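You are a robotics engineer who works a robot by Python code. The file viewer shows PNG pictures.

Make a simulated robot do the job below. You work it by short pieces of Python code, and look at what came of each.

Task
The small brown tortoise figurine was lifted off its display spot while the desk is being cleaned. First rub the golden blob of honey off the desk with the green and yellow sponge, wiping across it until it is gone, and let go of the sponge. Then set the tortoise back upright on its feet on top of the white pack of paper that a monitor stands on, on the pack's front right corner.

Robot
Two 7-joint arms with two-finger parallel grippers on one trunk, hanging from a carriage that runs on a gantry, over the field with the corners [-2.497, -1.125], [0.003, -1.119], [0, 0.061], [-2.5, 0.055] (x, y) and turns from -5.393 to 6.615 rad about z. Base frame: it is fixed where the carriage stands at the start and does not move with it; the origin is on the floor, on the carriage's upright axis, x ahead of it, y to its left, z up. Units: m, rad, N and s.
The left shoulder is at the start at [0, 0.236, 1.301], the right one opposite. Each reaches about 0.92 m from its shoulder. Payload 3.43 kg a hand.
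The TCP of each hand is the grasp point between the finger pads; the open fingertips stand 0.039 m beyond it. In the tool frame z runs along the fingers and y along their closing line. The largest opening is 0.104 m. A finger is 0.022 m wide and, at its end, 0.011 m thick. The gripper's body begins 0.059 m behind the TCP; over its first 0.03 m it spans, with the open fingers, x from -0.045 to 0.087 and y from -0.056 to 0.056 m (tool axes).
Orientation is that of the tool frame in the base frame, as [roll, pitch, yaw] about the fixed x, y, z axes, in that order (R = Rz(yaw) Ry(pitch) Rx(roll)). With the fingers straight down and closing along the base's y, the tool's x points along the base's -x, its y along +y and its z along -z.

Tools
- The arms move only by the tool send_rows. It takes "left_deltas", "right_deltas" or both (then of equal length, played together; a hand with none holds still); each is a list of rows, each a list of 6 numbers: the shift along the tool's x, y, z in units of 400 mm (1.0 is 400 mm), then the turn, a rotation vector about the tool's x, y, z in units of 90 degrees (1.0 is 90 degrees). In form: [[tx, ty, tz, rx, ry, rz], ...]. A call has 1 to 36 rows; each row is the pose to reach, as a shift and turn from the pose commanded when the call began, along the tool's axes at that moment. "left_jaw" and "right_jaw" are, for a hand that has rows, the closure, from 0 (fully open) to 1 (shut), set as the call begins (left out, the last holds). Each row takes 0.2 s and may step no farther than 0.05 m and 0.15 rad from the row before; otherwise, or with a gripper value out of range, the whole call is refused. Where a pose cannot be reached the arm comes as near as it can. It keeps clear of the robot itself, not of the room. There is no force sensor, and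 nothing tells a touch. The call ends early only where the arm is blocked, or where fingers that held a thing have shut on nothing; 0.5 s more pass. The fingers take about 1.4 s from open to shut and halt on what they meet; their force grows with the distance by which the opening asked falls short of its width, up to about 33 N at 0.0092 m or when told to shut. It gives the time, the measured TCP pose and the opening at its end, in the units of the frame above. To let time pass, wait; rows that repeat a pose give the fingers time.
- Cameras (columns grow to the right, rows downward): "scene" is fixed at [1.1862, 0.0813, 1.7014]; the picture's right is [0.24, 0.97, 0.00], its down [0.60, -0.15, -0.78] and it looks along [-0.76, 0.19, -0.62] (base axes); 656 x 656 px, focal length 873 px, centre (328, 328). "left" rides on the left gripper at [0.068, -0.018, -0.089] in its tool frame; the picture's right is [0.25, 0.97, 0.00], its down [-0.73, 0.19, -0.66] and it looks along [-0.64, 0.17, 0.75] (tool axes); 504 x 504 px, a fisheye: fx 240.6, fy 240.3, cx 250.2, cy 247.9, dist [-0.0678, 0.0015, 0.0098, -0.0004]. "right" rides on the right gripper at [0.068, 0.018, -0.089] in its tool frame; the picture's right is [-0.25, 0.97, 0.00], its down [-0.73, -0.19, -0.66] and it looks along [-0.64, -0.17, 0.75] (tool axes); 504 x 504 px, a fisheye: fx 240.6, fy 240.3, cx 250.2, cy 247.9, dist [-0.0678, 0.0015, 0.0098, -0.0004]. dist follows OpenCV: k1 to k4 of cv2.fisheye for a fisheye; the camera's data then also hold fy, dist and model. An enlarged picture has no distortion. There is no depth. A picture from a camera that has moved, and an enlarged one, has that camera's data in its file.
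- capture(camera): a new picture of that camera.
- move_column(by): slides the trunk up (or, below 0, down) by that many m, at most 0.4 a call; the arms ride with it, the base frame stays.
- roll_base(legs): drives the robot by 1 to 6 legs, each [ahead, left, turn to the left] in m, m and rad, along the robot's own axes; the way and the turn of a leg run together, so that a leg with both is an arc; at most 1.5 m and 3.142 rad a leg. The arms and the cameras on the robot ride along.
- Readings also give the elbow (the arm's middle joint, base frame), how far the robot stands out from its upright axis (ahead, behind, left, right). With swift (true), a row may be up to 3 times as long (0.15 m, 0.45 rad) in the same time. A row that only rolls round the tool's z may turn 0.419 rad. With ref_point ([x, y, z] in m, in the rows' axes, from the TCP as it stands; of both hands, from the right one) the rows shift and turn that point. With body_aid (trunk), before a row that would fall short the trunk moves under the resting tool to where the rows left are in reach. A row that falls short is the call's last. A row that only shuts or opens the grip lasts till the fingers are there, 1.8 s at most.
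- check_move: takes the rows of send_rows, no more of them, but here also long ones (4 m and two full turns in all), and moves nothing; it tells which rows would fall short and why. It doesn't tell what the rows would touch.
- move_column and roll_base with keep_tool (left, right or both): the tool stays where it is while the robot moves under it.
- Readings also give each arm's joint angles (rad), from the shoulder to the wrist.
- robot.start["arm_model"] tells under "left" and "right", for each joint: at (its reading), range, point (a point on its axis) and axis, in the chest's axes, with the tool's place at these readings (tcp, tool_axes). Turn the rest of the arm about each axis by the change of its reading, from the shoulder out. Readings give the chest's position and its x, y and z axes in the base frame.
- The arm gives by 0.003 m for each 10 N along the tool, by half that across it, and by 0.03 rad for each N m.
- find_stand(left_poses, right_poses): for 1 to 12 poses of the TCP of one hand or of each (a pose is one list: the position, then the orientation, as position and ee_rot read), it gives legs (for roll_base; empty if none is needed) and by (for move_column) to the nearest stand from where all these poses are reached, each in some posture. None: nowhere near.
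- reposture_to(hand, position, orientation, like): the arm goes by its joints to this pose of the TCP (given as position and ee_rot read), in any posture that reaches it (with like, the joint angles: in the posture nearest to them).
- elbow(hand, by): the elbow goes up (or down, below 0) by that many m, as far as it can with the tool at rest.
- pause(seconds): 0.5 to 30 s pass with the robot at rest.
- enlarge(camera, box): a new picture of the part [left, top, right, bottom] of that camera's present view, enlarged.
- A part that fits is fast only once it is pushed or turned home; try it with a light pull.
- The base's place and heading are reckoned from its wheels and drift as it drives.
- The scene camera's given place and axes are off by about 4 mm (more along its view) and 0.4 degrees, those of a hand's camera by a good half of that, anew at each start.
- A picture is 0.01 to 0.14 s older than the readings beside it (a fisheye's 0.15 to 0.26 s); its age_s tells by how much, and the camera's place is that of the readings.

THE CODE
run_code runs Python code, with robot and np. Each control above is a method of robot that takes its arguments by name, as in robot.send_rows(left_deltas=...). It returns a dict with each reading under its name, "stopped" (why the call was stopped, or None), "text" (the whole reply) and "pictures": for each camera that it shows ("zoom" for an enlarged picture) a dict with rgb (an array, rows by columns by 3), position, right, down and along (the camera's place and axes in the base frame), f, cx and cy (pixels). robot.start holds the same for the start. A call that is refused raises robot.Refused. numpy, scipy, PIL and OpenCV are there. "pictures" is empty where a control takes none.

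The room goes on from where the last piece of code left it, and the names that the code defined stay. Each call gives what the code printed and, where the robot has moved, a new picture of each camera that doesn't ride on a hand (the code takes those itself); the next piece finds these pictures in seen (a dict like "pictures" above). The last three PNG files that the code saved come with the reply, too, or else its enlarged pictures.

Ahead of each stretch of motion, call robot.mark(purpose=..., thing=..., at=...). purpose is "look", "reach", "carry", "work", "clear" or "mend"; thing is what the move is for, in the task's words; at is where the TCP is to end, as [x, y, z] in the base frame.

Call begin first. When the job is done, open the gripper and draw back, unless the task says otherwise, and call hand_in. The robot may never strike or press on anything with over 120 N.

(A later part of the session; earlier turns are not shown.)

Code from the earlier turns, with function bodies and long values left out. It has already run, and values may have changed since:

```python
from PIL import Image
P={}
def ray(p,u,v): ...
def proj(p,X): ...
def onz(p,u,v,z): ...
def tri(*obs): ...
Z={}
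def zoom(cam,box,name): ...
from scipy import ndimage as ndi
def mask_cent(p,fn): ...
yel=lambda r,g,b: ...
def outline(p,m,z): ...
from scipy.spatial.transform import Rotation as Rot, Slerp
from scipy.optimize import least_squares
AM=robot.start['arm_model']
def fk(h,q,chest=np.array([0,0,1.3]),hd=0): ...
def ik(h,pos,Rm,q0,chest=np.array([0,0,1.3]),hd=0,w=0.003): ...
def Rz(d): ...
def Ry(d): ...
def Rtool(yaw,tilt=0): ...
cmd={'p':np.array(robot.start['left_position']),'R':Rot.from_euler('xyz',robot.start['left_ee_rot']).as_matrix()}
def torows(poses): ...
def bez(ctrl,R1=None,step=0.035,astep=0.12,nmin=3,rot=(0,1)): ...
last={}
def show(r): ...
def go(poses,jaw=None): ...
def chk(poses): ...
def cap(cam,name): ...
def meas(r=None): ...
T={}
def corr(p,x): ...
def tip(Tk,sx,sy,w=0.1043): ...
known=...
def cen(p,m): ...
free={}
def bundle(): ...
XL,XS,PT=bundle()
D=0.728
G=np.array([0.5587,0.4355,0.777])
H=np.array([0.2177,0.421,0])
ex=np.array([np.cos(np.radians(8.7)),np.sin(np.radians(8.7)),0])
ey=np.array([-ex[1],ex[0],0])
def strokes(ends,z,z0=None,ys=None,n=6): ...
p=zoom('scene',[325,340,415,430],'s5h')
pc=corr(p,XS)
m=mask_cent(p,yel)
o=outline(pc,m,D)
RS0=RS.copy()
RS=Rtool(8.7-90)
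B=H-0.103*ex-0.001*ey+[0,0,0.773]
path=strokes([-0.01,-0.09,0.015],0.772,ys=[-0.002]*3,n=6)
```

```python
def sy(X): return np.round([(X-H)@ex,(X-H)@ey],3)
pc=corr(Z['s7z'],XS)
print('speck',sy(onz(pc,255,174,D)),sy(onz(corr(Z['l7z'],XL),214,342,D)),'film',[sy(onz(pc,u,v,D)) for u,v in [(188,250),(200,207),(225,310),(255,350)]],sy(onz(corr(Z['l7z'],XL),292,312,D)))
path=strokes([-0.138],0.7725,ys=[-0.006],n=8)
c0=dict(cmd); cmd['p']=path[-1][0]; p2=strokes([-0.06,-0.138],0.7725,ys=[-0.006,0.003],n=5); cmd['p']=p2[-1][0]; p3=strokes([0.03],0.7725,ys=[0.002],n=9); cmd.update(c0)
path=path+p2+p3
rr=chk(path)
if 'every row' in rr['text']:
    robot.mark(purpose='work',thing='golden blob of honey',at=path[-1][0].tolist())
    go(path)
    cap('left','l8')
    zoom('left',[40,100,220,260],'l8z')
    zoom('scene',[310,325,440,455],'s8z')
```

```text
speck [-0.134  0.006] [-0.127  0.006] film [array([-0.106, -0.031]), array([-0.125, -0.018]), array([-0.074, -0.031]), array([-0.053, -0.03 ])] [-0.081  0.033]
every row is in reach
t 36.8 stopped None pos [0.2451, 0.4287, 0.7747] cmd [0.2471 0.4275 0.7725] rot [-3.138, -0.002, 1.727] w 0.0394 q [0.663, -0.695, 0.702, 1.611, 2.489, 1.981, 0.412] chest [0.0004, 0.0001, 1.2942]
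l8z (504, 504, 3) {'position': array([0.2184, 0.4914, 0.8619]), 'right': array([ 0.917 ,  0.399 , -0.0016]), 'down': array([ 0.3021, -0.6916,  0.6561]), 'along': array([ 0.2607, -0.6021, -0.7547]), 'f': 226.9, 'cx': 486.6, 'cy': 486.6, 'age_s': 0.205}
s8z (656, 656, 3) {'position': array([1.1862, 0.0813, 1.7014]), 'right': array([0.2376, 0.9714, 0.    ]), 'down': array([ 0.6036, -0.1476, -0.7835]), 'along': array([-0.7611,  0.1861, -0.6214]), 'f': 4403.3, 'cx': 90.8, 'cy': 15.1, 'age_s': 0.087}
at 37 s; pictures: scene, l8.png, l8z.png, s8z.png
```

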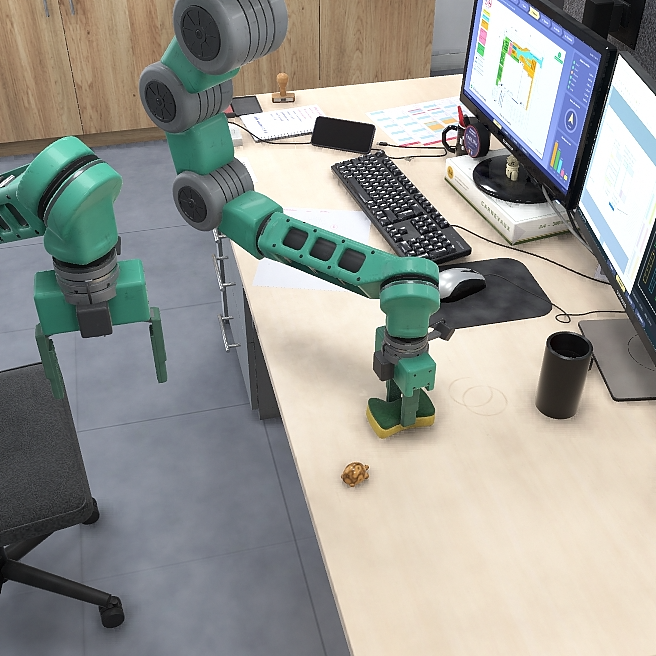

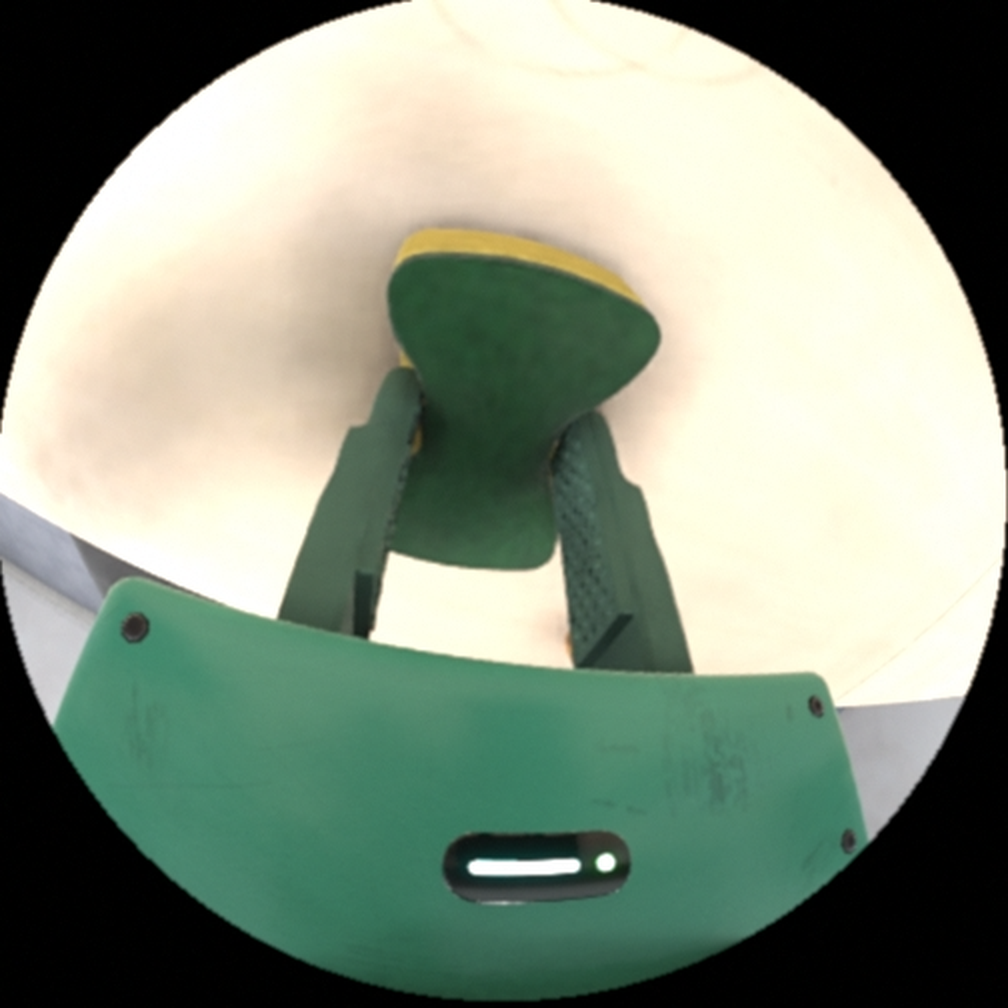

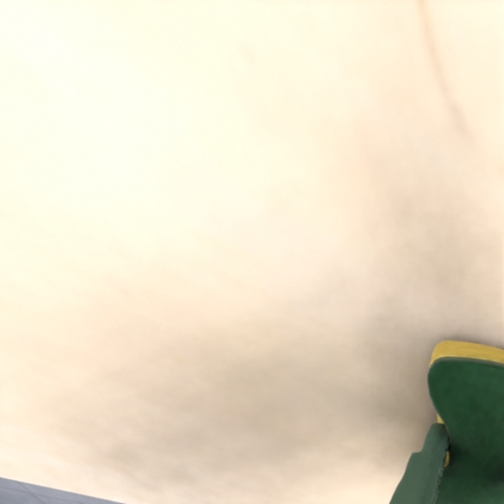

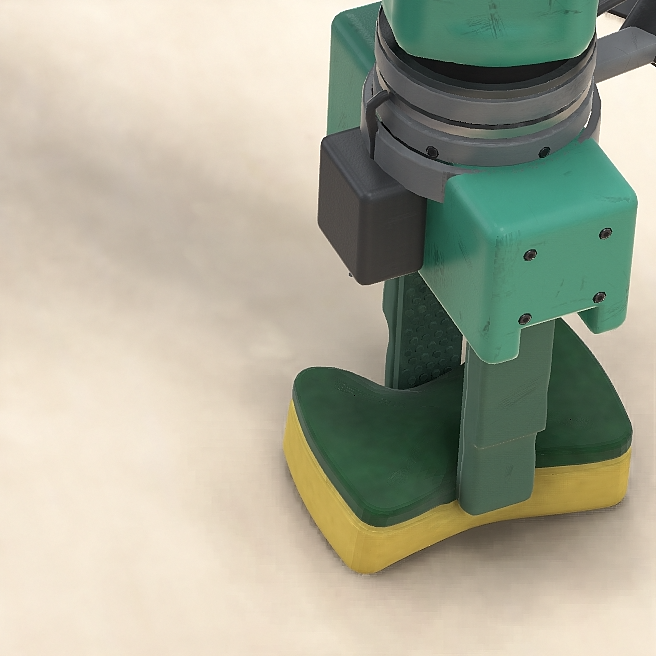

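```python
RS=RS0; G2=np.array([G[0],G[1],0.7765])
path=bez([cmd['p']+[0.01,0,0.075],G2+[0,0,0.08],G2],RS,step=0.04,astep=0.145,rot=(0.05,0.92))
robot.mark(purpose='carry',thing='green and yellow sponge',at=G2.tolist())
go(path)
cap('left','l9')
zoom('scene',[420,515,540,635],'s9s')
p=zoom('scene',[315,335,435,455],'s9z')
rgb=p['rgb'].astype(float); yb=(rgb[...,0]+rgb[...,1])/2-rgb[...,2]; L=rgb.mean(2)
a=ndi.gaussian_filter(yb,1.5)-ndi.gaussian_filter(yb,25); b=ndi.gaussian_filter(L,1.5)-ndi.gaussian_filter(L,25)
print(a.max(),b.max())
Image.fromarray(np.clip(128+12*np.hstack([a,b]),0,255).astype(np.uint8)).save('s9e.png')
```

```text
t 41.1 stopped None pos [0.5609, 0.4372, 0.7795] cmd [0.5587 0.4355 0.7765] rot [3.141, 0.005, -2.991] w 0.0394 q [0.346, 0.545, 0.204, 0.738, 2.585, 1.789, 2.389] chest [0.0007, 0.0001, 1.2942]
s9s (656, 656, 3) {'position': array([1.1862, 0.0813, 1.7014]), 'right': array([0.2376, 0.9714, 0.    ]), 'down': array([ 0.6036, -0.1476, -0.7835]), 'along': array([-0.7611,  0.1861, -0.6214]), 'f': 4770.2, 'cx': -502.9, 'cy': -1022.3, 'age_s': 0.107}
s9z (656, 656, 3) {'position': array([1.1862, 0.0813, 1.7014]), 'right': array([0.2376, 0.9714, 0.    ]), 'down': array([ 0.6036, -0.1476, -0.7835]), 'along': array([-0.7611,  0.1861, -0.6214]), 'f': 4770.2, 'cx': 71.1, 'cy': -38.3, 'age_s': 0.107}
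37.96767667156941 86.23142362281911
at 41 s; pictures: scene, s9s.png, s9z.png, s9e.png
```

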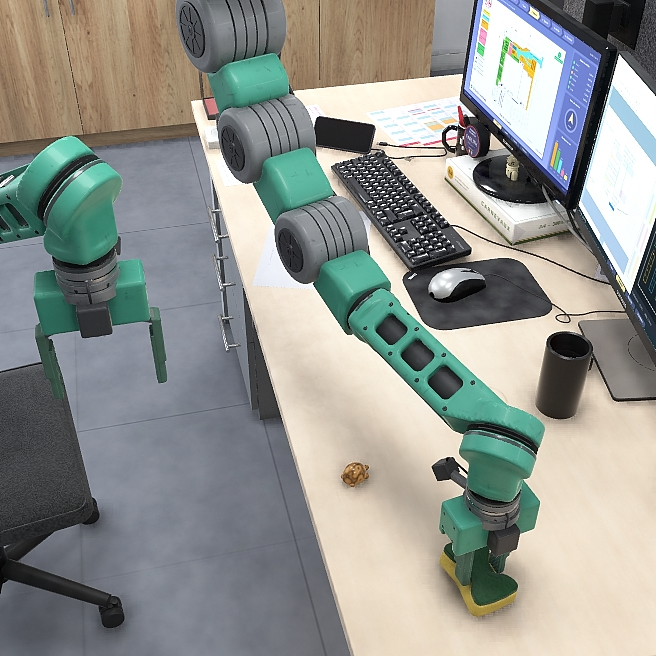

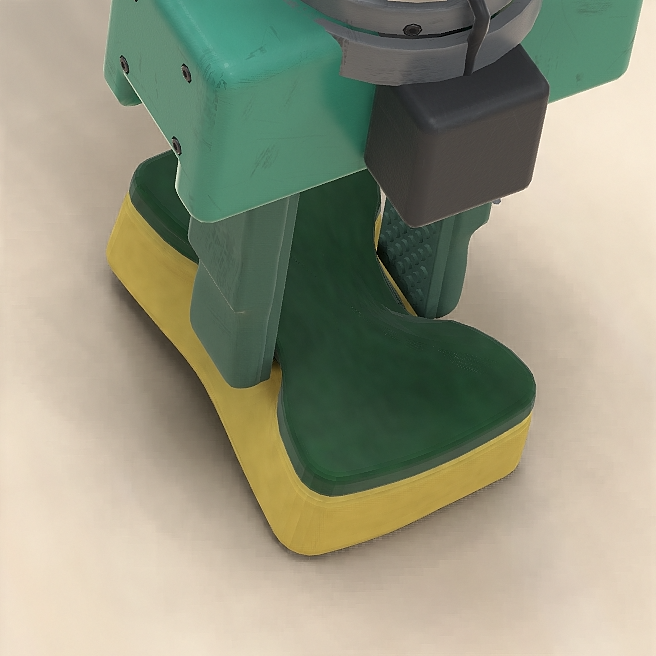

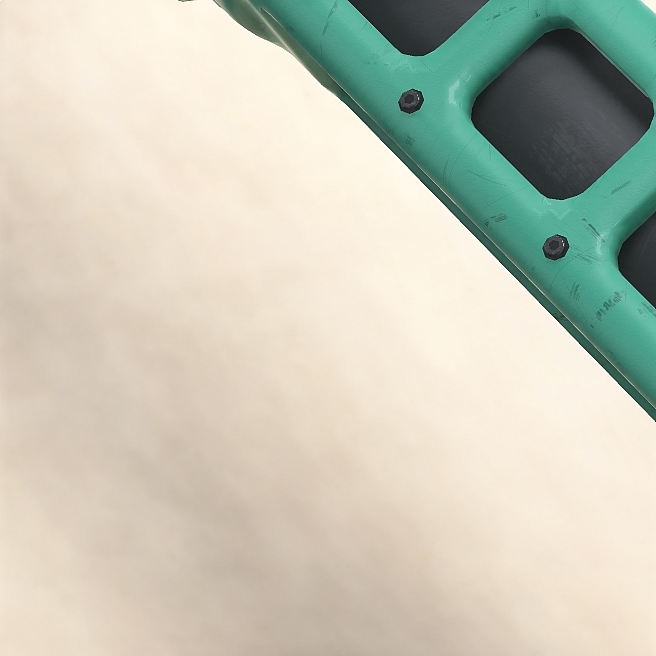

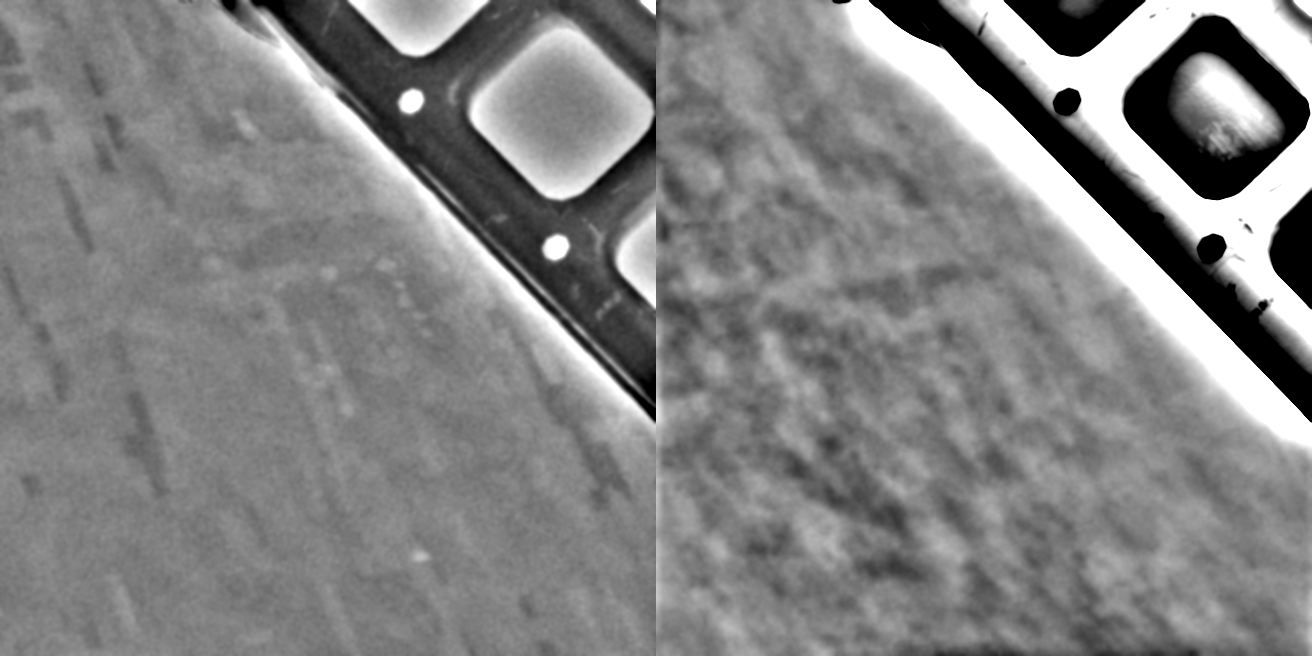

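```python
free['eyeL']=[('s',Z['s_tort'],(271.5,477),2),('l',Z['l4t'],(410,264),2)]
free['eyeR']=[('s',Z['s_tort'],(287.5,491.5),2),('l',Z['l4t'],(426,295.5),2)]
free['honey'].append(('l',Z['l4h'],cen(Z['l4h'],mask_cent(Z['l4h'],yel)),4))
XL,XS,PT=bundle()
a=corr(Z['s_tort'],XS); b=corr(Z['l4t'],XL); c=corr(Z['l_tort'],XL)
FR=tri((a,277,541),(b,405,322)); RL=tri((a,140,544),(b,185,213)); print(FR,RL)
zf=0.5*(FR[0][2]+RL[0][2]); print('RR',onz(a,193,593,zf),'FL',onz(b,341,208,zf))
oa=[(132,548),(138,517),(150,492),(170,471),(195,461),(220,459),(245,466),(262,485),(273,508),(276,530),(270,555),(250,576),(220,589),(165,591),(143,575)]
ob=[(131,287),(142,256),(165,220),(200,195),(240,188),(280,193),(368,234),(398,322),(365,348),(310,373),(255,377),(200,369),(165,346),(143,320)]
def ellres(x):
    C=x[:3]; A=Rz(x[3])@np.diag(x[4:7]); Ai=np.linalg.inv(A); res=[]
    for p,os_ in((a,oa),(b,ob)):
        for u,v in os_:
            o,d=ray(p,u,v); o2=Ai@(o-C); d2=Ai@d; d2/=np.linalg.norm(d2); res.append((np.linalg.norm(o2-(o2@d2)*d2)-1)*18)
    return np.array(res)
r=least_squares(ellres,[0.343,0.326,0.737,113,0.021,0.017,0.012],x_scale=[.001]*3+[3]+[.001]*3); print(r.x.round(4),r.fun.round(1))
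zoom('scene',[335,455,375,495],'s_t2')
zoom('right',[385,62,413,90],'r_t2')
```

```text
cost 5.35797675763903 l [ 0.0031 -0.0035 -0.0011 -0.0039  0.0038  0.0011] s [-0.0003 -0.0011  0.0005  0.0019 -0.0002 -0.0021]
[ 1.2 -1.4 -0.4 -0.9  0.8  0.3 -0.1 -0.3  0.1  0.3 -0.  -0.3  0.1  0.8
  0.1 -0.3  0.2 -0.9 -0.3  0.2 -0.2 -0.1 -0.1 -0.2  0.  -0.1 -0.2  0.3
  0.1  0.8  0.2 -0.4 -0.2  0.3  0.1  0.6  0.2 -0.3  0.5 -0.2 -0.4 -0.
 -0.3 -0.3 -0.   0.   0.1  0.2 -0.  -0.2  0.1 -0.   0.3  0.1 -0.3 -0.1
 -0.5 -0.   0.7  0.4  0.1  0.  -0.1 -0.   0.1  0.  -0.1 -0. ]
-x-y [0.5169 0.3969 0.7574] [0.0008 0.0007 0.0018]
-x+y [0.5066 0.4601 0.758 ] [0.0008 0.0009 0.0019]
+x+y [0.6006 0.4744 0.7586] [0.001  0.001  0.0016]
+x-y [0.6104 0.411  0.7593] [0.001  0.0009 0.0015]
honey [0.2175 0.4222 0.7285] [0.0008 0.0007 0.0026]
head [0.3345 0.3483 0.735 ] [0.0014 0.001  0.0025]
eyeL [0.3316 0.3477 0.7374] [0.0009 0.0005 0.001 ]
eyeR [0.3372 0.3503 0.7374] [0.0009 0.0005 0.001 ]
(array([0.34842443, 0.34463368, 0.73281337]), [0.00022362207835166495, 0.00022362207835166414]) (array([0.34048266, 0.31088562, 0.73230097]), [0.000587760917450593, 0.0005877609174507921])
RR [0.35957438 0.3199383  0.73255717] FL [0.32859574 0.33480717 0.73255717]
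[3.448000e-01 3.265000e-01 7.383000e-01 1.109706e+02 1.870000e-02
 1.540000e-02 1.740000e-02] [ 0.3 -0.7 -0.4  0.2  0.   0.1  0.2 -0.6 -0.3  0.4  1.   0.1 -1.2 -0.
  0.4  0.  -0.8 -0.3  0.7  0.6 -0.1 -0.6  0.8 -0.7 -0.5 -0.2  0.8  0.4
  0.1]
s_t2 (656, 656, 3) {'position': array([1.1862, 0.0813, 1.7014]), 'right': array([0.2376, 0.9714, 0.    ]), 'down': array([ 0.6036, -0.1476, -0.7835]), 'along': array([-0.7611,  0.1861, -0.6214]), 'f': 13961.6, 'cx': -104.0, 'cy': -2024.0, 'age_s': 0.107}
r_t2 (504, 504, 3) {'position': array([0.3345, 0.0365, 1.1593]), 'right': array([2.541e-01, 9.672e-01, 1.000e-04]), 'down': array([ 0.7294, -0.1916,  0.6567]), 'along': array([ 0.6351, -0.1669, -0.7541]), 'f': 1022.6, 'cx': -830.4, 'cy': 1501.8, 'age_s': 0.206}
at 41 s; pictures: s_t2.png, r_t2.png
```

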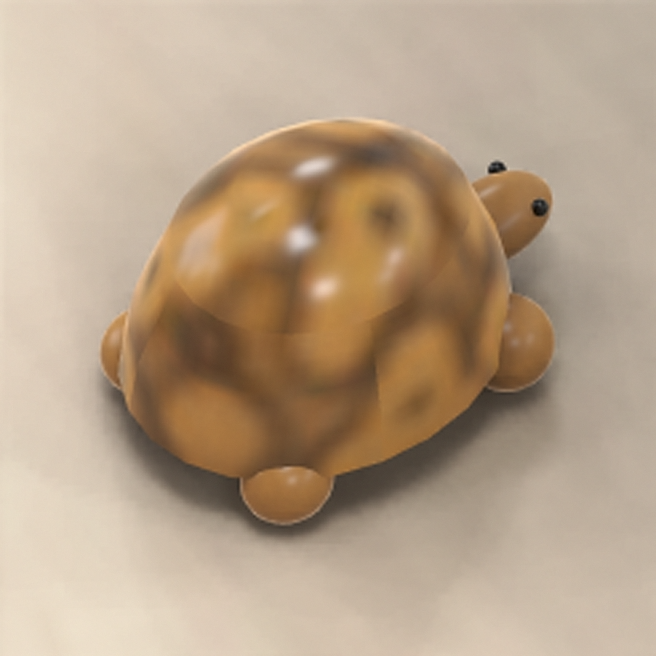

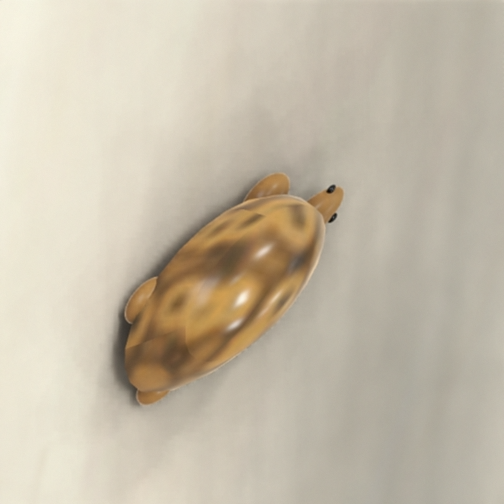

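```python
pc=corr(Z['s_pack3'],XS)
cb=onz(pc,338,556,D); print('corner bottom',cb,'left bottom',onz(pc,59,283,D),np.linalg.norm(cb-onz(pc,59,283,D)))
for h in [0.05,0.053,0.056]: print(h,proj(pc,cb+[0,0,h]))
zt=0.783
for n,u,v in [('corner',347,461),('left',67,201),('side',552,412)]: print(n,onz(pc,u,v,zt).round(4))
pts=np.array([onz(pc,u,v,zt+0.005)[:2] for u,v in [(174,258),(184,298),(215,335),(265,362),(330,380),(390,385),(450,382),(190,226),(240,198),(300,185)]])
r=least_squares(lambda x:np.linalg.norm(pts-x[:2],axis=1)-x[2],[-0.345,0.885,0.108]); print('disc',r.x,r.fun.round(4))
pm=corr(Z['s_mon'],XS)
for zb in [0.85,0.86,0.87]:
    a_=onz(pm,60,303,zb); b_=onz(pm,385,637,zb); print(zb,a_.round(3),b_.round(3),((a_+b_)/2).round(3))
TC=np.array([0.3444,0.3273,D]); TILT=32; YG=115.3-180
def grasp_pose(C,yaw,clear=0.002):
    R=Rtool(yaw,TILT); f=Rz(yaw)[:,0]
    corner=np.array(C)-0.003*f+[0,0,clear]
    return corner-R@np.array([0.011,0,0.039]),R
gp,gR=grasp_pose(TC,YG); print(gp)
q=np.array(last['left_joint angles'])
pp,pR=grasp_pose([-0.213,0.83,zt],96)
for bx,hd in [(-0.25,0),(0,0.5),(-0.15,0.3)]:
  q=np.array(last['left_joint angles']);print(bx,hd)
  for n,ps,Rm,k in [('up',G+[-0.05,0,0.07],Rtool(0,5),0),('pre',gp-0.06*gR[:,2],gR,0),('g',gp,gR,0),('m1',[0.3,0.45,0.88],Rtool(0,TILT),0),('m2',[0.1,0.62,0.89],Rtool(75,TILT),0),('m3',[0.03,0.68,0.89],Rtool(96,TILT),0),('pre',pp+[0,-0.08,0.04],pR,1),('pl',pp,pR,1)]:
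    ch=np.array([bx*k,0,1.294]); q,e=ik('left',np.array(ps),Rm,q,ch,hd*k); print(n,q.round(2),round(e,4),fk('left',q,ch,hd*k)[2][[2,3,5]].round(2).tolist())
print(robot.find_stand(left_poses=[list(pp)+list(Rot.from_matrix(pR).as_euler('xyz'))])['text'])
```

```text
corner bottom [-0.18835976  0.80478698  0.728     ] left bottom [-0.48642404  0.7640641   0.728     ] 0.30083328842844537
0.05 [351.31838495 470.06210037]
0.053 [352.14449342 464.80693274]
0.056 [352.9723571  459.54059957]
corner [-0.1893  0.8021  0.783 ]
left [-0.4788  0.7611  0.783 ]
side [-0.2088  0.9204  0.783 ]
disc [-0.34678659  0.88688291  0.10965604] [-0.0021 -0.0027  0.0012  0.0027  0.0024 -0.0004 -0.0029 -0.0001  0.0006
  0.0012]
0.85 [-0.632  0.843  0.85 ] [-0.109  0.864  0.85 ] [-0.371  0.854  0.85 ]
0.86 [-0.611  0.835  0.86 ] [-0.094  0.855  0.86 ] [-0.352  0.845  0.86 ]
0.87 [-0.59   0.826  0.87 ] [-0.078  0.846  0.87 ] [-0.334  0.836  0.87 ]
[0.33827241 0.34026303 0.76890299]
-0.25 0
up [0.39 0.17 0.46 1.13 2.47 2.07 2.06] 0.0 [[0.02, 0.25, 1.13], [0.14, 0.29, 1.03], [0.49, 0.44, 1.06]]
pre [ 0.71 -0.44  0.54  1.6   2.86  2.29  0.58] 0.0001 [[-0.05, 0.19, 1.15], [-0.01, 0.23, 0.99], [0.28, 0.47, 1.0]]
g [ 0.62 -0.05 -0.21  1.92  2.86  2.23  0.67] 0.0206 [[-0.01, 0.23, 1.13], [-0.01, 0.23, 0.97], [0.3, 0.45, 0.96]]
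m1 [ 0.81 -0.22 -0.23  2.39  2.86  1.93  1.78] 0.0212 [[-0.02, 0.21, 1.14], [-0.05, 0.18, 0.97], [0.2, 0.45, 1.08]]
m2 [ 1.32 -0.25 -0.23  2.41  2.66  1.63  2.64] 0.0001 [[-0.01, 0.2, 1.14], [-0.02, 0.16, 0.98], [0.07, 0.51, 1.07]]
m3 [ 1.44 -0.1  -0.22  2.27  2.51  1.68  2.85] 0.0 [[-0.0, 0.22, 1.13], [-0.0, 0.21, 0.97], [0.04, 0.57, 1.07]]
pre [ 1.44  0.07 -0.24  2.05  2.54  1.59  2.9 ] 0.0 [[-0.25, 0.25, 1.13], [-0.25, 0.26, 0.97], [-0.2, 0.62, 1.05]]
pl [ 1.46  0.31 -0.28  1.71  2.62  1.41  2.96] 0.0 [[-0.24, 0.29, 1.14], [-0.24, 0.33, 0.98], [-0.2, 0.7, 1.01]]
0 0.5
up [0.39 0.17 0.46 1.13 2.47 2.07 2.06] 0.0 [[0.02, 0.25, 1.13], [0.14, 0.29, 1.03], [0.49, 0.44, 1.06]]
pre [ 0.71 -0.44  0.54  1.6   2.86  2.29  0.58] 0.0001 [[-0.05, 0.19, 1.15], [-0.01, 0.23, 0.99], [0.28, 0.47, 1.0]]
g [ 0.62 -0.05 -0.21  1.92  2.86  2.23  0.67] 0.0206 [[-0.01, 0.23, 1.13], [-0.01, 0.23, 0.97], [0.3, 0.45, 0.96]]
m1 [ 0.81 -0.22 -0.23  2.39  2.86  1.93  1.78] 0.0212 [[-0.02, 0.21, 1.14], [-0.05, 0.18, 0.97], [0.2, 0.45, 1.08]]
m2 [ 1.32 -0.25 -0.23  2.41  2.66  1.63  2.64] 0.0001 [[-0.01, 0.2, 1.14], [-0.02, 0.16, 0.98], [0.07, 0.51, 1.07]]
m3 [ 1.44 -0.1  -0.22  2.27  2.51  1.68  2.85] 0.0 [[-0.0, 0.22, 1.13], [-0.0, 0.21, 0.97], [0.04, 0.57, 1.07]]
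pre [ 1.28  0.17 -0.25  1.94  2.73  1.57  2.58] 0.0 [[-0.12, 0.23, 1.13], [-0.12, 0.26, 0.97], [-0.2, 0.62, 1.05]]
pl [ 1.24  0.42 -0.29  1.58  2.8   1.36  2.68] 0.0 [[-0.12, 0.27, 1.15], [-0.13, 0.33, 0.99], [-0.2, 0.7, 1.01]]
-0.15 0.3
up [0.39 0.17 0.46 1.13 2.47 2.07 2.06] 0.0 [[0.02, 0.25, 1.13], [0.14, 0.29, 1.03], [0.49, 0.44, 1.06]]
pre [ 0.71 -0.44  0.54  1.6   2.86  2.29  0.58] 0.0001 [[-0.05, 0.19, 1.15], [-0.01, 0.23, 0.99], [0.28, 0.47, 1.0]]
g [ 0.62 -0.05 -0.21  1.92  2.86  2.23  0.67] 0.0206 [[-0.01, 0.23, 1.13], [-0.01, 0.23, 0.97], [0.3, 0.45, 0.96]]
m1 [ 0.81 -0.22 -0.23  2.39  2.86  1.93  1.78] 0.0212 [[-0.02, 0.21, 1.14], [-0.05, 0.18, 0.97], [0.2, 0.45, 1.08]]
m2 [ 1.32 -0.25 -0.23  2.41  2.66  1.63  2.64] 0.0001 [[-0.01, 0.2, 1.14], [-0.02, 0.16, 0.98], [0.07, 0.51, 1.07]]
m3 [ 1.44 -0.1  -0.22  2.27  2.51  1.68  2.85] 0.0 [[-0.0, 0.22, 1.13], [-0.0, 0.21, 0.97], [0.04, 0.57, 1.07]]
pre [ 1.22  0.09 -0.24  2.03  2.59  1.58  2.83] 0.0 [[-0.22, 0.24, 1.13], [-0.22, 0.25, 0.97], [-0.2, 0.62, 1.05]]
pl [ 1.23  0.34 -0.28  1.68  2.66  1.4   2.9 ] 0.0 [[-0.22, 0.28, 1.14], [-0.22, 0.33, 0.98], [-0.2, 0.7, 1.01]]
legs: [[-0.075, 0.0, 0.0]]
by: 0.0
at 41 s; pictures: scene
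```

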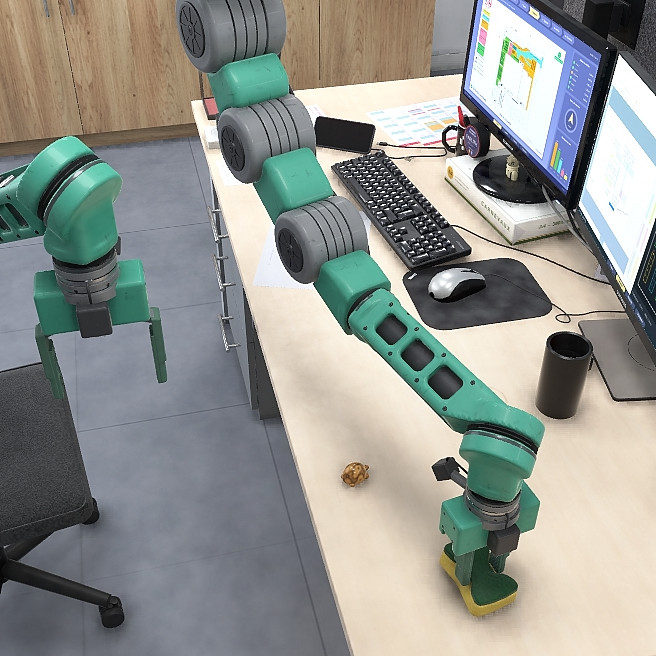

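```python
rg=np.array(AM['left']['range'])
def ik_free(pos,Rm,pitch,chest,hd=0,q0=None):
    q0=np.array([0.65,-0.4,0.6,1.5,2.8,2.3,0.6]) if q0 is None else q0
    def f(q):
        p_,R_,pts=fk('left',q,chest,hd); d=pts[5]-pts[4]
        return np.r_[p_-pos,0.3*Rot.from_matrix(R_@Rm.T).as_rotvec(),0.3*(np.arcsin(d[2]/np.linalg.norm(d))-np.radians(pitch))]
    r=least_squares(f,q0); return r.x,np.linalg.norm(r.fun)
for TILT in [25,28,32]:
    gp,gR=grasp_pose(TC,YG)
    for cz in [1.294,1.24,1.18]:
        for pitch in [-10,0,10,20]:
            q,e=ik_free(gp,gR,pitch,np.array([0,0,cz]))
            if e<1e-3: print(TILT,cz,pitch,q.round(2),'margin',np.minimum(q-rg[:,0],rg[:,1]-q).min().round(2),'elbow',fk('left',q,np.array([0,0,cz]))[2][3].round(2))
for TILT in [25,28,32]:
    gp,gR=grasp_pose(TC,YG); pre=gp-0.06*gR[:,2]
    path=bez([G2+[0,0,0.10],pre+[0.05,0.04,0.08],pre],gR,step=0.04,astep=0.14,rot=(0.15,1))+[(gp-k*gR[:,2],gR) for k in (0.04,0.02,0)]
    print(TILT,len(path)); chk(path)
```

```text
25 1.294 -10 [ 0.54 -0.87  1.38  0.89  3.04  1.75  0.86] margin -0.18 elbow [-0.01  0.23  1.07]
25 1.294 0 [ 0.54 -0.55  0.7   1.42  2.93  1.97  0.83] margin -0.07 elbow [-0.02  0.22  1.  ]
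25 1.24 -10 [ 0.54 -1.1   1.8   0.7   3.04  1.75  0.86] margin -0.18 elbow [-0.01  0.23  1.07]
25 1.24 0 [ 0.54 -0.87  1.28  1.16  2.93  1.97  0.83] margin -0.07 elbow [-0.02  0.22  1.  ]
25 1.24 10 [ 0.54 -0.46  0.52  1.69  2.8   2.21  0.77] margin 0.06 elbow [-0.02  0.22  0.94]
25 1.18 -10 [ 0.54 -1.36  2.2   0.55  3.04  1.75  0.86] margin -0.55 elbow [-0.01  0.23  1.07]
25 1.18 0 [ 0.54 -1.15  1.75  0.96  2.93  1.97  0.83] margin -0.09 elbow [-0.02  0.22  1.  ]
25 1.18 10 [ 0.54 -0.84  1.22  1.36  2.8   2.21  0.77] margin 0.06 elbow [-0.02  0.22  0.94]
25 1.18 20 [ 0.54 -0.39  0.44  1.86  2.62  2.5   0.65] margin 0.24 elbow [-0.01  0.23  0.87]
28 1.294 -10 [ 0.58 -0.84  1.33  0.9   3.07  1.78  0.81] margin -0.21 elbow [-0.01  0.23  1.06]
28 1.294 0 [ 0.58 -0.51  0.62  1.46  2.96  2.    0.79] margin -0.1 elbow [-0.02  0.22  1.  ]
28 1.24 -10 [ 0.58 -1.07  1.76  0.71  3.07  1.78  0.81] margin -0.21 elbow [-0.01  0.23  1.06]
28 1.24 0 [ 0.58 -0.83  1.23  1.18  2.96  2.    0.79] margin -0.1 elbow [-0.02  0.22  1.  ]
28 1.24 10 [ 0.58 -0.41  0.43  1.73  2.84  2.24  0.73] margin 0.03 elbow [-0.02  0.22  0.93]
28 1.18 -10 [ 0.58 -1.32  2.17  0.55  3.07  1.78  0.81] margin -0.51 elbow [-0.01  0.23  1.06]
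28 1.18 0 [ 0.58 -1.11  1.71  0.97  2.96  2.    0.79] margin -0.1 elbow [-0.02  0.22  1.  ]
28 1.18 10 [ 0.58 -0.81  1.17  1.38  2.84  2.24  0.73] margin 0.03 elbow [-0.02  0.22  0.93]
28 1.18 20 [ 0.58 -0.33  0.34  1.91  2.66  2.52  0.62] margin 0.2 elbow [-0.01  0.23  0.87]
32 1.294 -10 [ 0.62 -0.79  1.26  0.93  3.11  1.84  0.75] margin -0.25 elbow [-0.01  0.23  1.05]
32 1.294 0 [ 0.62 -0.44  0.5   1.51  3.    2.05  0.73] margin -0.14 elbow [-0.02  0.22  0.99]
32 1.24 -10 [ 0.62 -1.03  1.7   0.72  3.11  1.84  0.75] margin -0.25 elbow [-0.01  0.23  1.05]
32 1.24 0 [ 0.62 -0.78  1.15  1.2   3.    2.05  0.73] margin -0.14 elbow [-0.02  0.22  0.99]
32 1.24 10 [ 0.62 -0.31  0.25  1.8   2.88  2.28  0.68] margin -0.02 elbow [-0.02  0.22  0.92]
32 1.18 -10 [ 0.62 -1.27  2.12  0.55  3.11  1.84  0.75] margin -0.46 elbow [-0.01  0.23  1.05]
32 1.18 0 [ 0.62 -1.07  1.66  0.98  3.    2.05  0.73] margin -0.14 elbow [-0.02  0.22  0.99]
32 1.18 10 [ 0.62 -0.75  1.1   1.4   2.88  2.28  0.68] margin -0.02 elbow [-0.02  0.22  0.92]
32 1.18 20 [ 0.62 -0.21  0.12  2.01  2.7   2.57  0.58] margin 0.16 elbow [-0.01  0.23  0.86]
25 21
every row is in reach
28 21
left hand would fall short: row 21 (row 21: joint 5 at its end (1 is at the shoulder); short by 0.019 m and 0.0 rad; another posture of the arm reaches the last pose; with body_aid the robot looks for a place from which the rows are in reach)
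32 22
left hand would fall short: row 21, 22 (row 21: joint 5 at its end (1 is at the shoulder); short by 0.02 m and 0.0 rad; another posture of the arm reaches the last pose; with body_aid the robot looks for a place from which the rows are in reach)
at 41 s; pictures: scene
```

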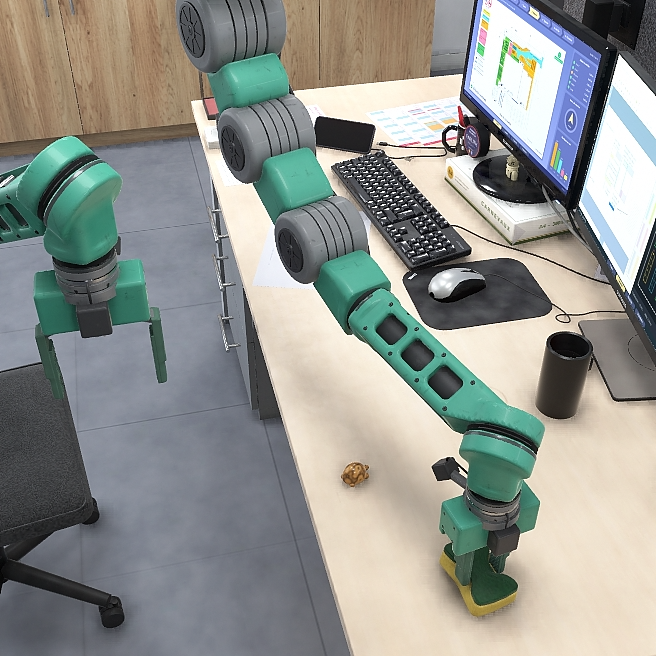

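```python
TILT=30
gp,gR=grasp_pose(TC,YG); pre=gp-0.035*gR[:,2]+[0,0,0.01]; hi=pre+[0,0,0.10]
path=bez([G2+[0,0,0.12],hi+[0.08,0.04,0.02],hi],gR,step=0.04,astep=0.14,rot=(0.15,1))
rr=chk(path)
if 'every row' in rr['text']:
    robot.mark(purpose='clear',thing='green and yellow sponge',at=G2.tolist())
    go([(G2,RS)],jaw=0.1)
    robot.mark(purpose='reach',thing='small brown tortoise figurine',at=gp.tolist())
    r=go(path)
    cap('left','l10'); zoom('left',[190,60,310,180],'l10z'); T['10']=meas()
    if not r['stopped']:
        r=robot.move_column(by=-0.10); cmd['p']=cmd['p']+[0,0,-0.10]; show(r); print(r['text'])
        cap('left','l11'); T['11']=meas()
        u,v=proj(corr(P['l11'],XL),TC+[0,0,0.01]); zoom('left',[int(u-45),int(v-45),int(u+45),int(v+45)],'l11z')
        zoom('scene',[300,380,430,510],'s11z')
```

```text
every row is in reach
t 42.6 stopped None pos [0.5588, 0.4367, 0.7763] cmd [0.5587 0.4355 0.7765] rot [-3.14, 0.003, -2.989] w 0.0939 q [0.346, 0.548, 0.199, 0.735, 2.59, 1.782, 2.395] chest [0.0007, 0.0, 1.2941]
t 46.6 stopped None pos [0.3307, 0.3552, 0.9117] cmd [0.3314 0.3549 0.9096] rot [3.132, 0.522, 2.011] w 0.0939 q [0.649, -0.571, 0.813, 1.658, 2.676, 2.55, 0.538] chest [0.0005, -0.0002, 1.2941]
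l10z (504, 504, 3) {'position': array([0.2716, 0.4382, 0.9538]), 'right': array([ 0.7798,  0.6142, -0.121 ]), 'down': array([ 0.2983, -0.1946,  0.9344]), 'along': array([ 0.5504, -0.7648, -0.3349]), 'f': 618.8, 'cx': 252.6, 'cy': 684.7, 'age_s': 0.178}
t 48.7 stopped None pos [0.3307, 0.3562, 0.8108] cmd [0.3314 0.3549 0.8096] rot [3.136, 0.521, 2.008] w 0.0939 q [0.649, -0.564, 0.803, 1.655, 2.677, 2.545, 0.538] chest [-0.0004, 0.0001, 1.1969]
clock: 48.7
left_position: [0.3307, 0.3562, 0.8108]
left_ee_rot: [3.136, 0.521, 2.008]
left_gripper_width: 0.0939
left_joint angles: [0.649, -0.564, 0.803, 1.655, 2.677, 2.545, 0.538]
left_elbow: [-0.0071, 0.2307, 0.915]
right_position: [0.403, 0.0186, 0.9722]
right_ee_rot: [3.139, -0.002, -3.14]
right_gripper_width: 0.1039
right_joint angles: [-0.562, -0.248, 1.593, 0.716, 1.843, 2.866, 2.405]
right_elbow: [0.1085, -0.1716, 1.0379]
trunk travel left (down, up): [-0.207, 0.433]
robot x, y, heading: [-0.0044, -0.0006, 0.001]
stands out: [0.466, 0.157, 0.513, 0.335]
chest position: [-0.0004, 0.0001, 1.1969]
chest axes: [[1.0, 0.0, 0.0001], [0.0, 1.0, 0.0], [-0.0001, 0.0, 1.0]]
l11z (504, 504, 3) {'position': array([0.2716, 0.4406, 0.8542]), 'right': array([ 0.7809,  0.6124, -0.1234]), 'down': array([ 0.2999, -0.1943,  0.934 ]), 'along': array([ 0.548 , -0.7663, -0.3353]), 'f': 1095.6, 'cx': 269.5, 'cy': 687.6, 'age_s': 0.196}
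s11z (656, 656, 3) {'position': array([1.1862, 0.0813, 1.7014]), 'right': array([0.2376, 0.9714, 0.    ]), 'down': array([ 0.6036, -0.1476, -0.7835]), 'along': array([-0.7611,  0.1861, -0.6214]), 'f': 4403.3, 'cx': 141.3, 'cy': -262.4, 'age_s': 0.078}
at 49 s; pictures: scene, l11.png, l11z.png, s11z.png
```

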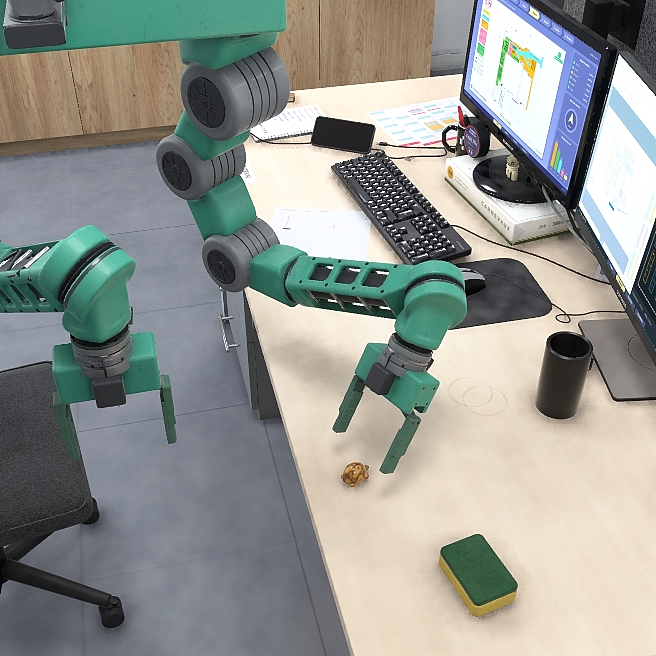

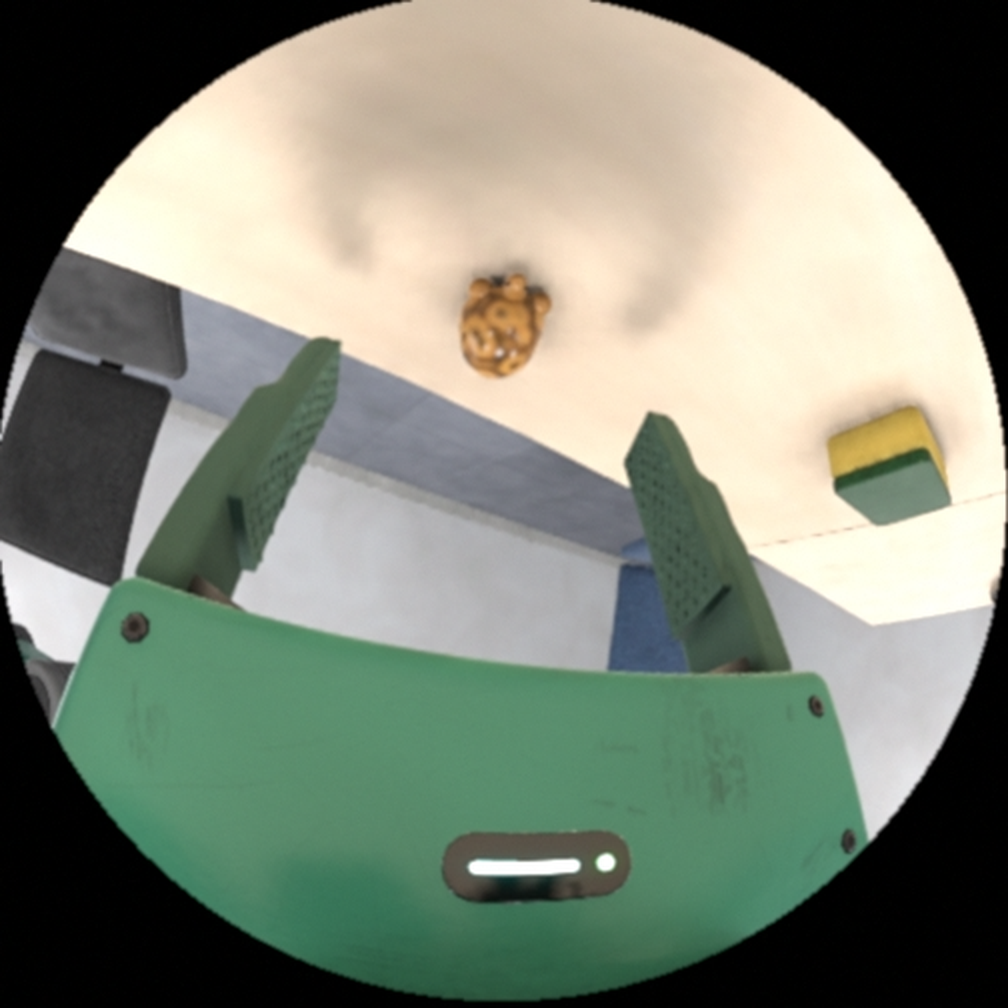

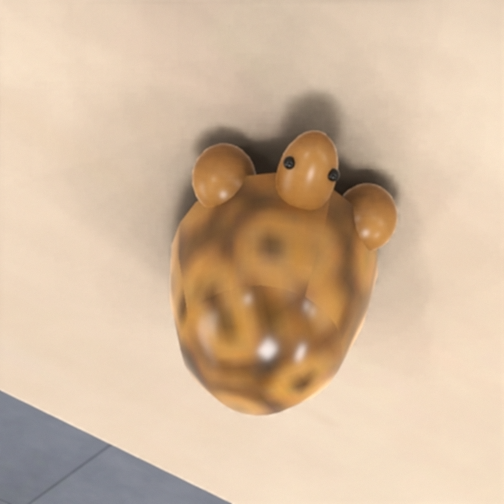

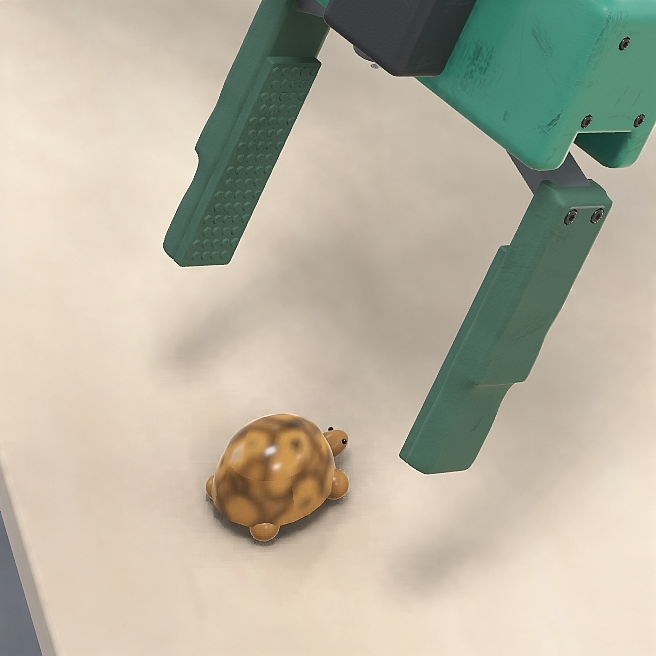

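```python
free['eyeL'].append(('l',Z['l11z'],(289,163),3)); free['eyeR'].append(('l',Z['l11z'],(333.5,175),3))
free['FR']=[('s',Z['s_tort'],(277,541),3),('l',Z['l4t'],(405,322),4),('l',Z['l11z'],(369,217),4)]
free['FL']=[('l',Z['l4t'],(341,208),4),('l',Z['l11z'],(224,177),4)]
known+= [('s',Z['s11z'],tip(T['11'],-1,-1,0.0939),(181,266),4),('s',Z['s11z'],tip(T['11'],1,-1,0.0939),(229,264),4)]
XL,XS,PT=bundle()
def intool(p,X,Tk,u,v,y):
    o,d=ray(corr(p,X),u,v); o=Tk[1].T@(o-Tk[0]); d=Tk[1].T@d; return (o+d*(y-o[1])/d[1]).round(4)
def intoolx(p,X,Tk,u,v,x):
    o,d=ray(corr(p,X),u,v); o=Tk[1].T@(o-Tk[0]); d=Tk[1].T@d; return (o+d*(x-o[0])/d[0]).round(4)
print('open',intoolx(P['l1'],XL,T['1'],326/2,337/2,0.0107),intoolx(P['l1'],XL,T['1'],661/2,413/2,0.0107))
print('39',intoolx(P['l3'],XL,T['3'],420/2,371/2,0.0107),intoolx(P['l3'],XL,T['3'],578/2,413/2,0.0107))
print('8',intoolx(P['l2'],XL,T['2'],478/2,392/2,0.0107),intoolx(P['l2'],XL,T['2'],524/2,404/2,0.0107))
print('scene open',intoolx(Z['s1f'],XS,T['1'],132,415,-0.0107),intoolx(Z['s1f'],XS,T['1'],538,271,-0.0107))
print('scene 39',intoolx(Z['s3z'],XS,T['3'],274,381,-0.0107),'8',intoolx(Z['s2z'],XS,T['2'],332,347,-0.0107))
```

```text
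cost 13.22590534791089 l [ 0.0028 -0.0035 -0.0013 -0.0048  0.0049 -0.005 ] s [ 0.     -0.0021  0.0031 -0.0001 -0.0008 -0.0045]
[ 1.1 -1.4 -0.5 -1.1  1.1 -1.1  0.  -0.5  0.4 -0.  -0.1 -0.6  1.2 -0.2
  0.9 -1.3  0.7 -0.4 -0.   0.4 -0.4 -0.4  0.1 -0.4  0.2 -0.2  0.1 -0.7
  0.3 -0.7 -0.5  0.2 -0.   0.7  0.4 -0.2 -0.4  0.3 -0.   0.4  0.4 -0.
  0.5 -0.2 -0.5 -0.2 -0.2 -0.2 -0.   0.  -0.1  0.1  0.1 -0.1 -0.3  0.
  1.1  0.3 -0.4 -0.1 -0.8 -0.1  1.1  0.6  0.1  0.4 -0.   0.8 -1.  -0.5
  0.2  0.4  0.   0.8 -1.  -0.4  0.4  0.2 -0.3  0.5 -0.5 -0.3 -0.5  0.6
 -0.1 -0.6]
-x-y [0.5174 0.3965 0.7576] [0.0007 0.0007 0.0017]
-x+y [0.5069 0.4597 0.7578] [0.0007 0.0009 0.0019]
+x+y [0.6007 0.4744 0.7588] [0.001  0.001  0.0016]
+x-y [0.6108 0.411  0.7598] [0.001  0.0009 0.0015]
honey [0.2176 0.4216 0.7268] [0.0007 0.0007 0.0019]
head [0.3355 0.3477 0.7346] [0.0014 0.001  0.0022]
eyeL [0.3331 0.3473 0.7372] [0.0004 0.0004 0.0006]
eyeR [0.3387 0.3499 0.7372] [0.0004 0.0004 0.0006]
FR [0.3501 0.3444 0.7329] [0.0006 0.0005 0.0007]
FL [0.3321 0.3327 0.73  ] [0.0012 0.0014 0.002 ]
open [ 0.0107 -0.0535  0.0374] [0.0107 0.0527 0.0386]
39 [ 0.0107 -0.0227  0.0285] [0.0107 0.022  0.0254]
8 [ 0.0107 -0.0044  0.0252] [0.0107 0.0083 0.0244]
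scene open [-0.0107 -0.0527  0.0397] [-0.0107  0.0529  0.0392]
scene 39 [-0.0107 -0.0214  0.0297] 8 [-0.0107 -0.0037  0.0224]
at 49 s; pictures: none, as the robot has not moved
```

```python
ims=[]
for n in ['l1','l11','l3','l2']:
    ims.append(np.array(Image.open(n+'.png').crop((160,440,800,680)).resize((1280,480),Image.LANCZOS)))
Image.fromarray(np.vstack(ims[:2])).save('padsA.png');Image.fromarray(np.vstack(ims[2:])).save('padsB.png')
for n,k,a_,b_ in [('l1','1',(223,487),(745,582)),('l11','11',(241,500),(728,588)),('l3','3',(374,574),(632,615)),('l2','2',(462,620),(556,633))]:
    print(n,intoolx(P[n],XL,T[k],a_[0]/2,a_[1]/2,0.0107),intoolx(P[n],XL,T[k],b_[0]/2,b_[1]/2,0.0107))
print('step open',intoolx(Z['s1f'],XS,T['1'],100,344,-0.0107),'39',intoolx(Z['s3z'],XS,T['3'],243,313,-0.0107),'8',intoolx(Z['s2z'],XS,T['2'],301,279,-0.0107))
```

```text
l1 [ 0.0107 -0.0531 -0.0306] [ 0.0107  0.0559 -0.0301]
l11 [ 0.0107 -0.0464 -0.0319] [ 0.0107  0.0509 -0.0315]
l3 [ 0.0107 -0.0208 -0.0408] [ 0.0107  0.0241 -0.0409]
l2 [ 0.0107 -0.0046 -0.0456] [ 0.0107  0.0109 -0.0456]
step open [-0.0107 -0.0636  0.009 ] 39 [-0.0107 -0.0331 -0.0024] 8 [-0.0107 -0.016  -0.0097]
at 49 s; pictures: padsA.png, padsB.png
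```

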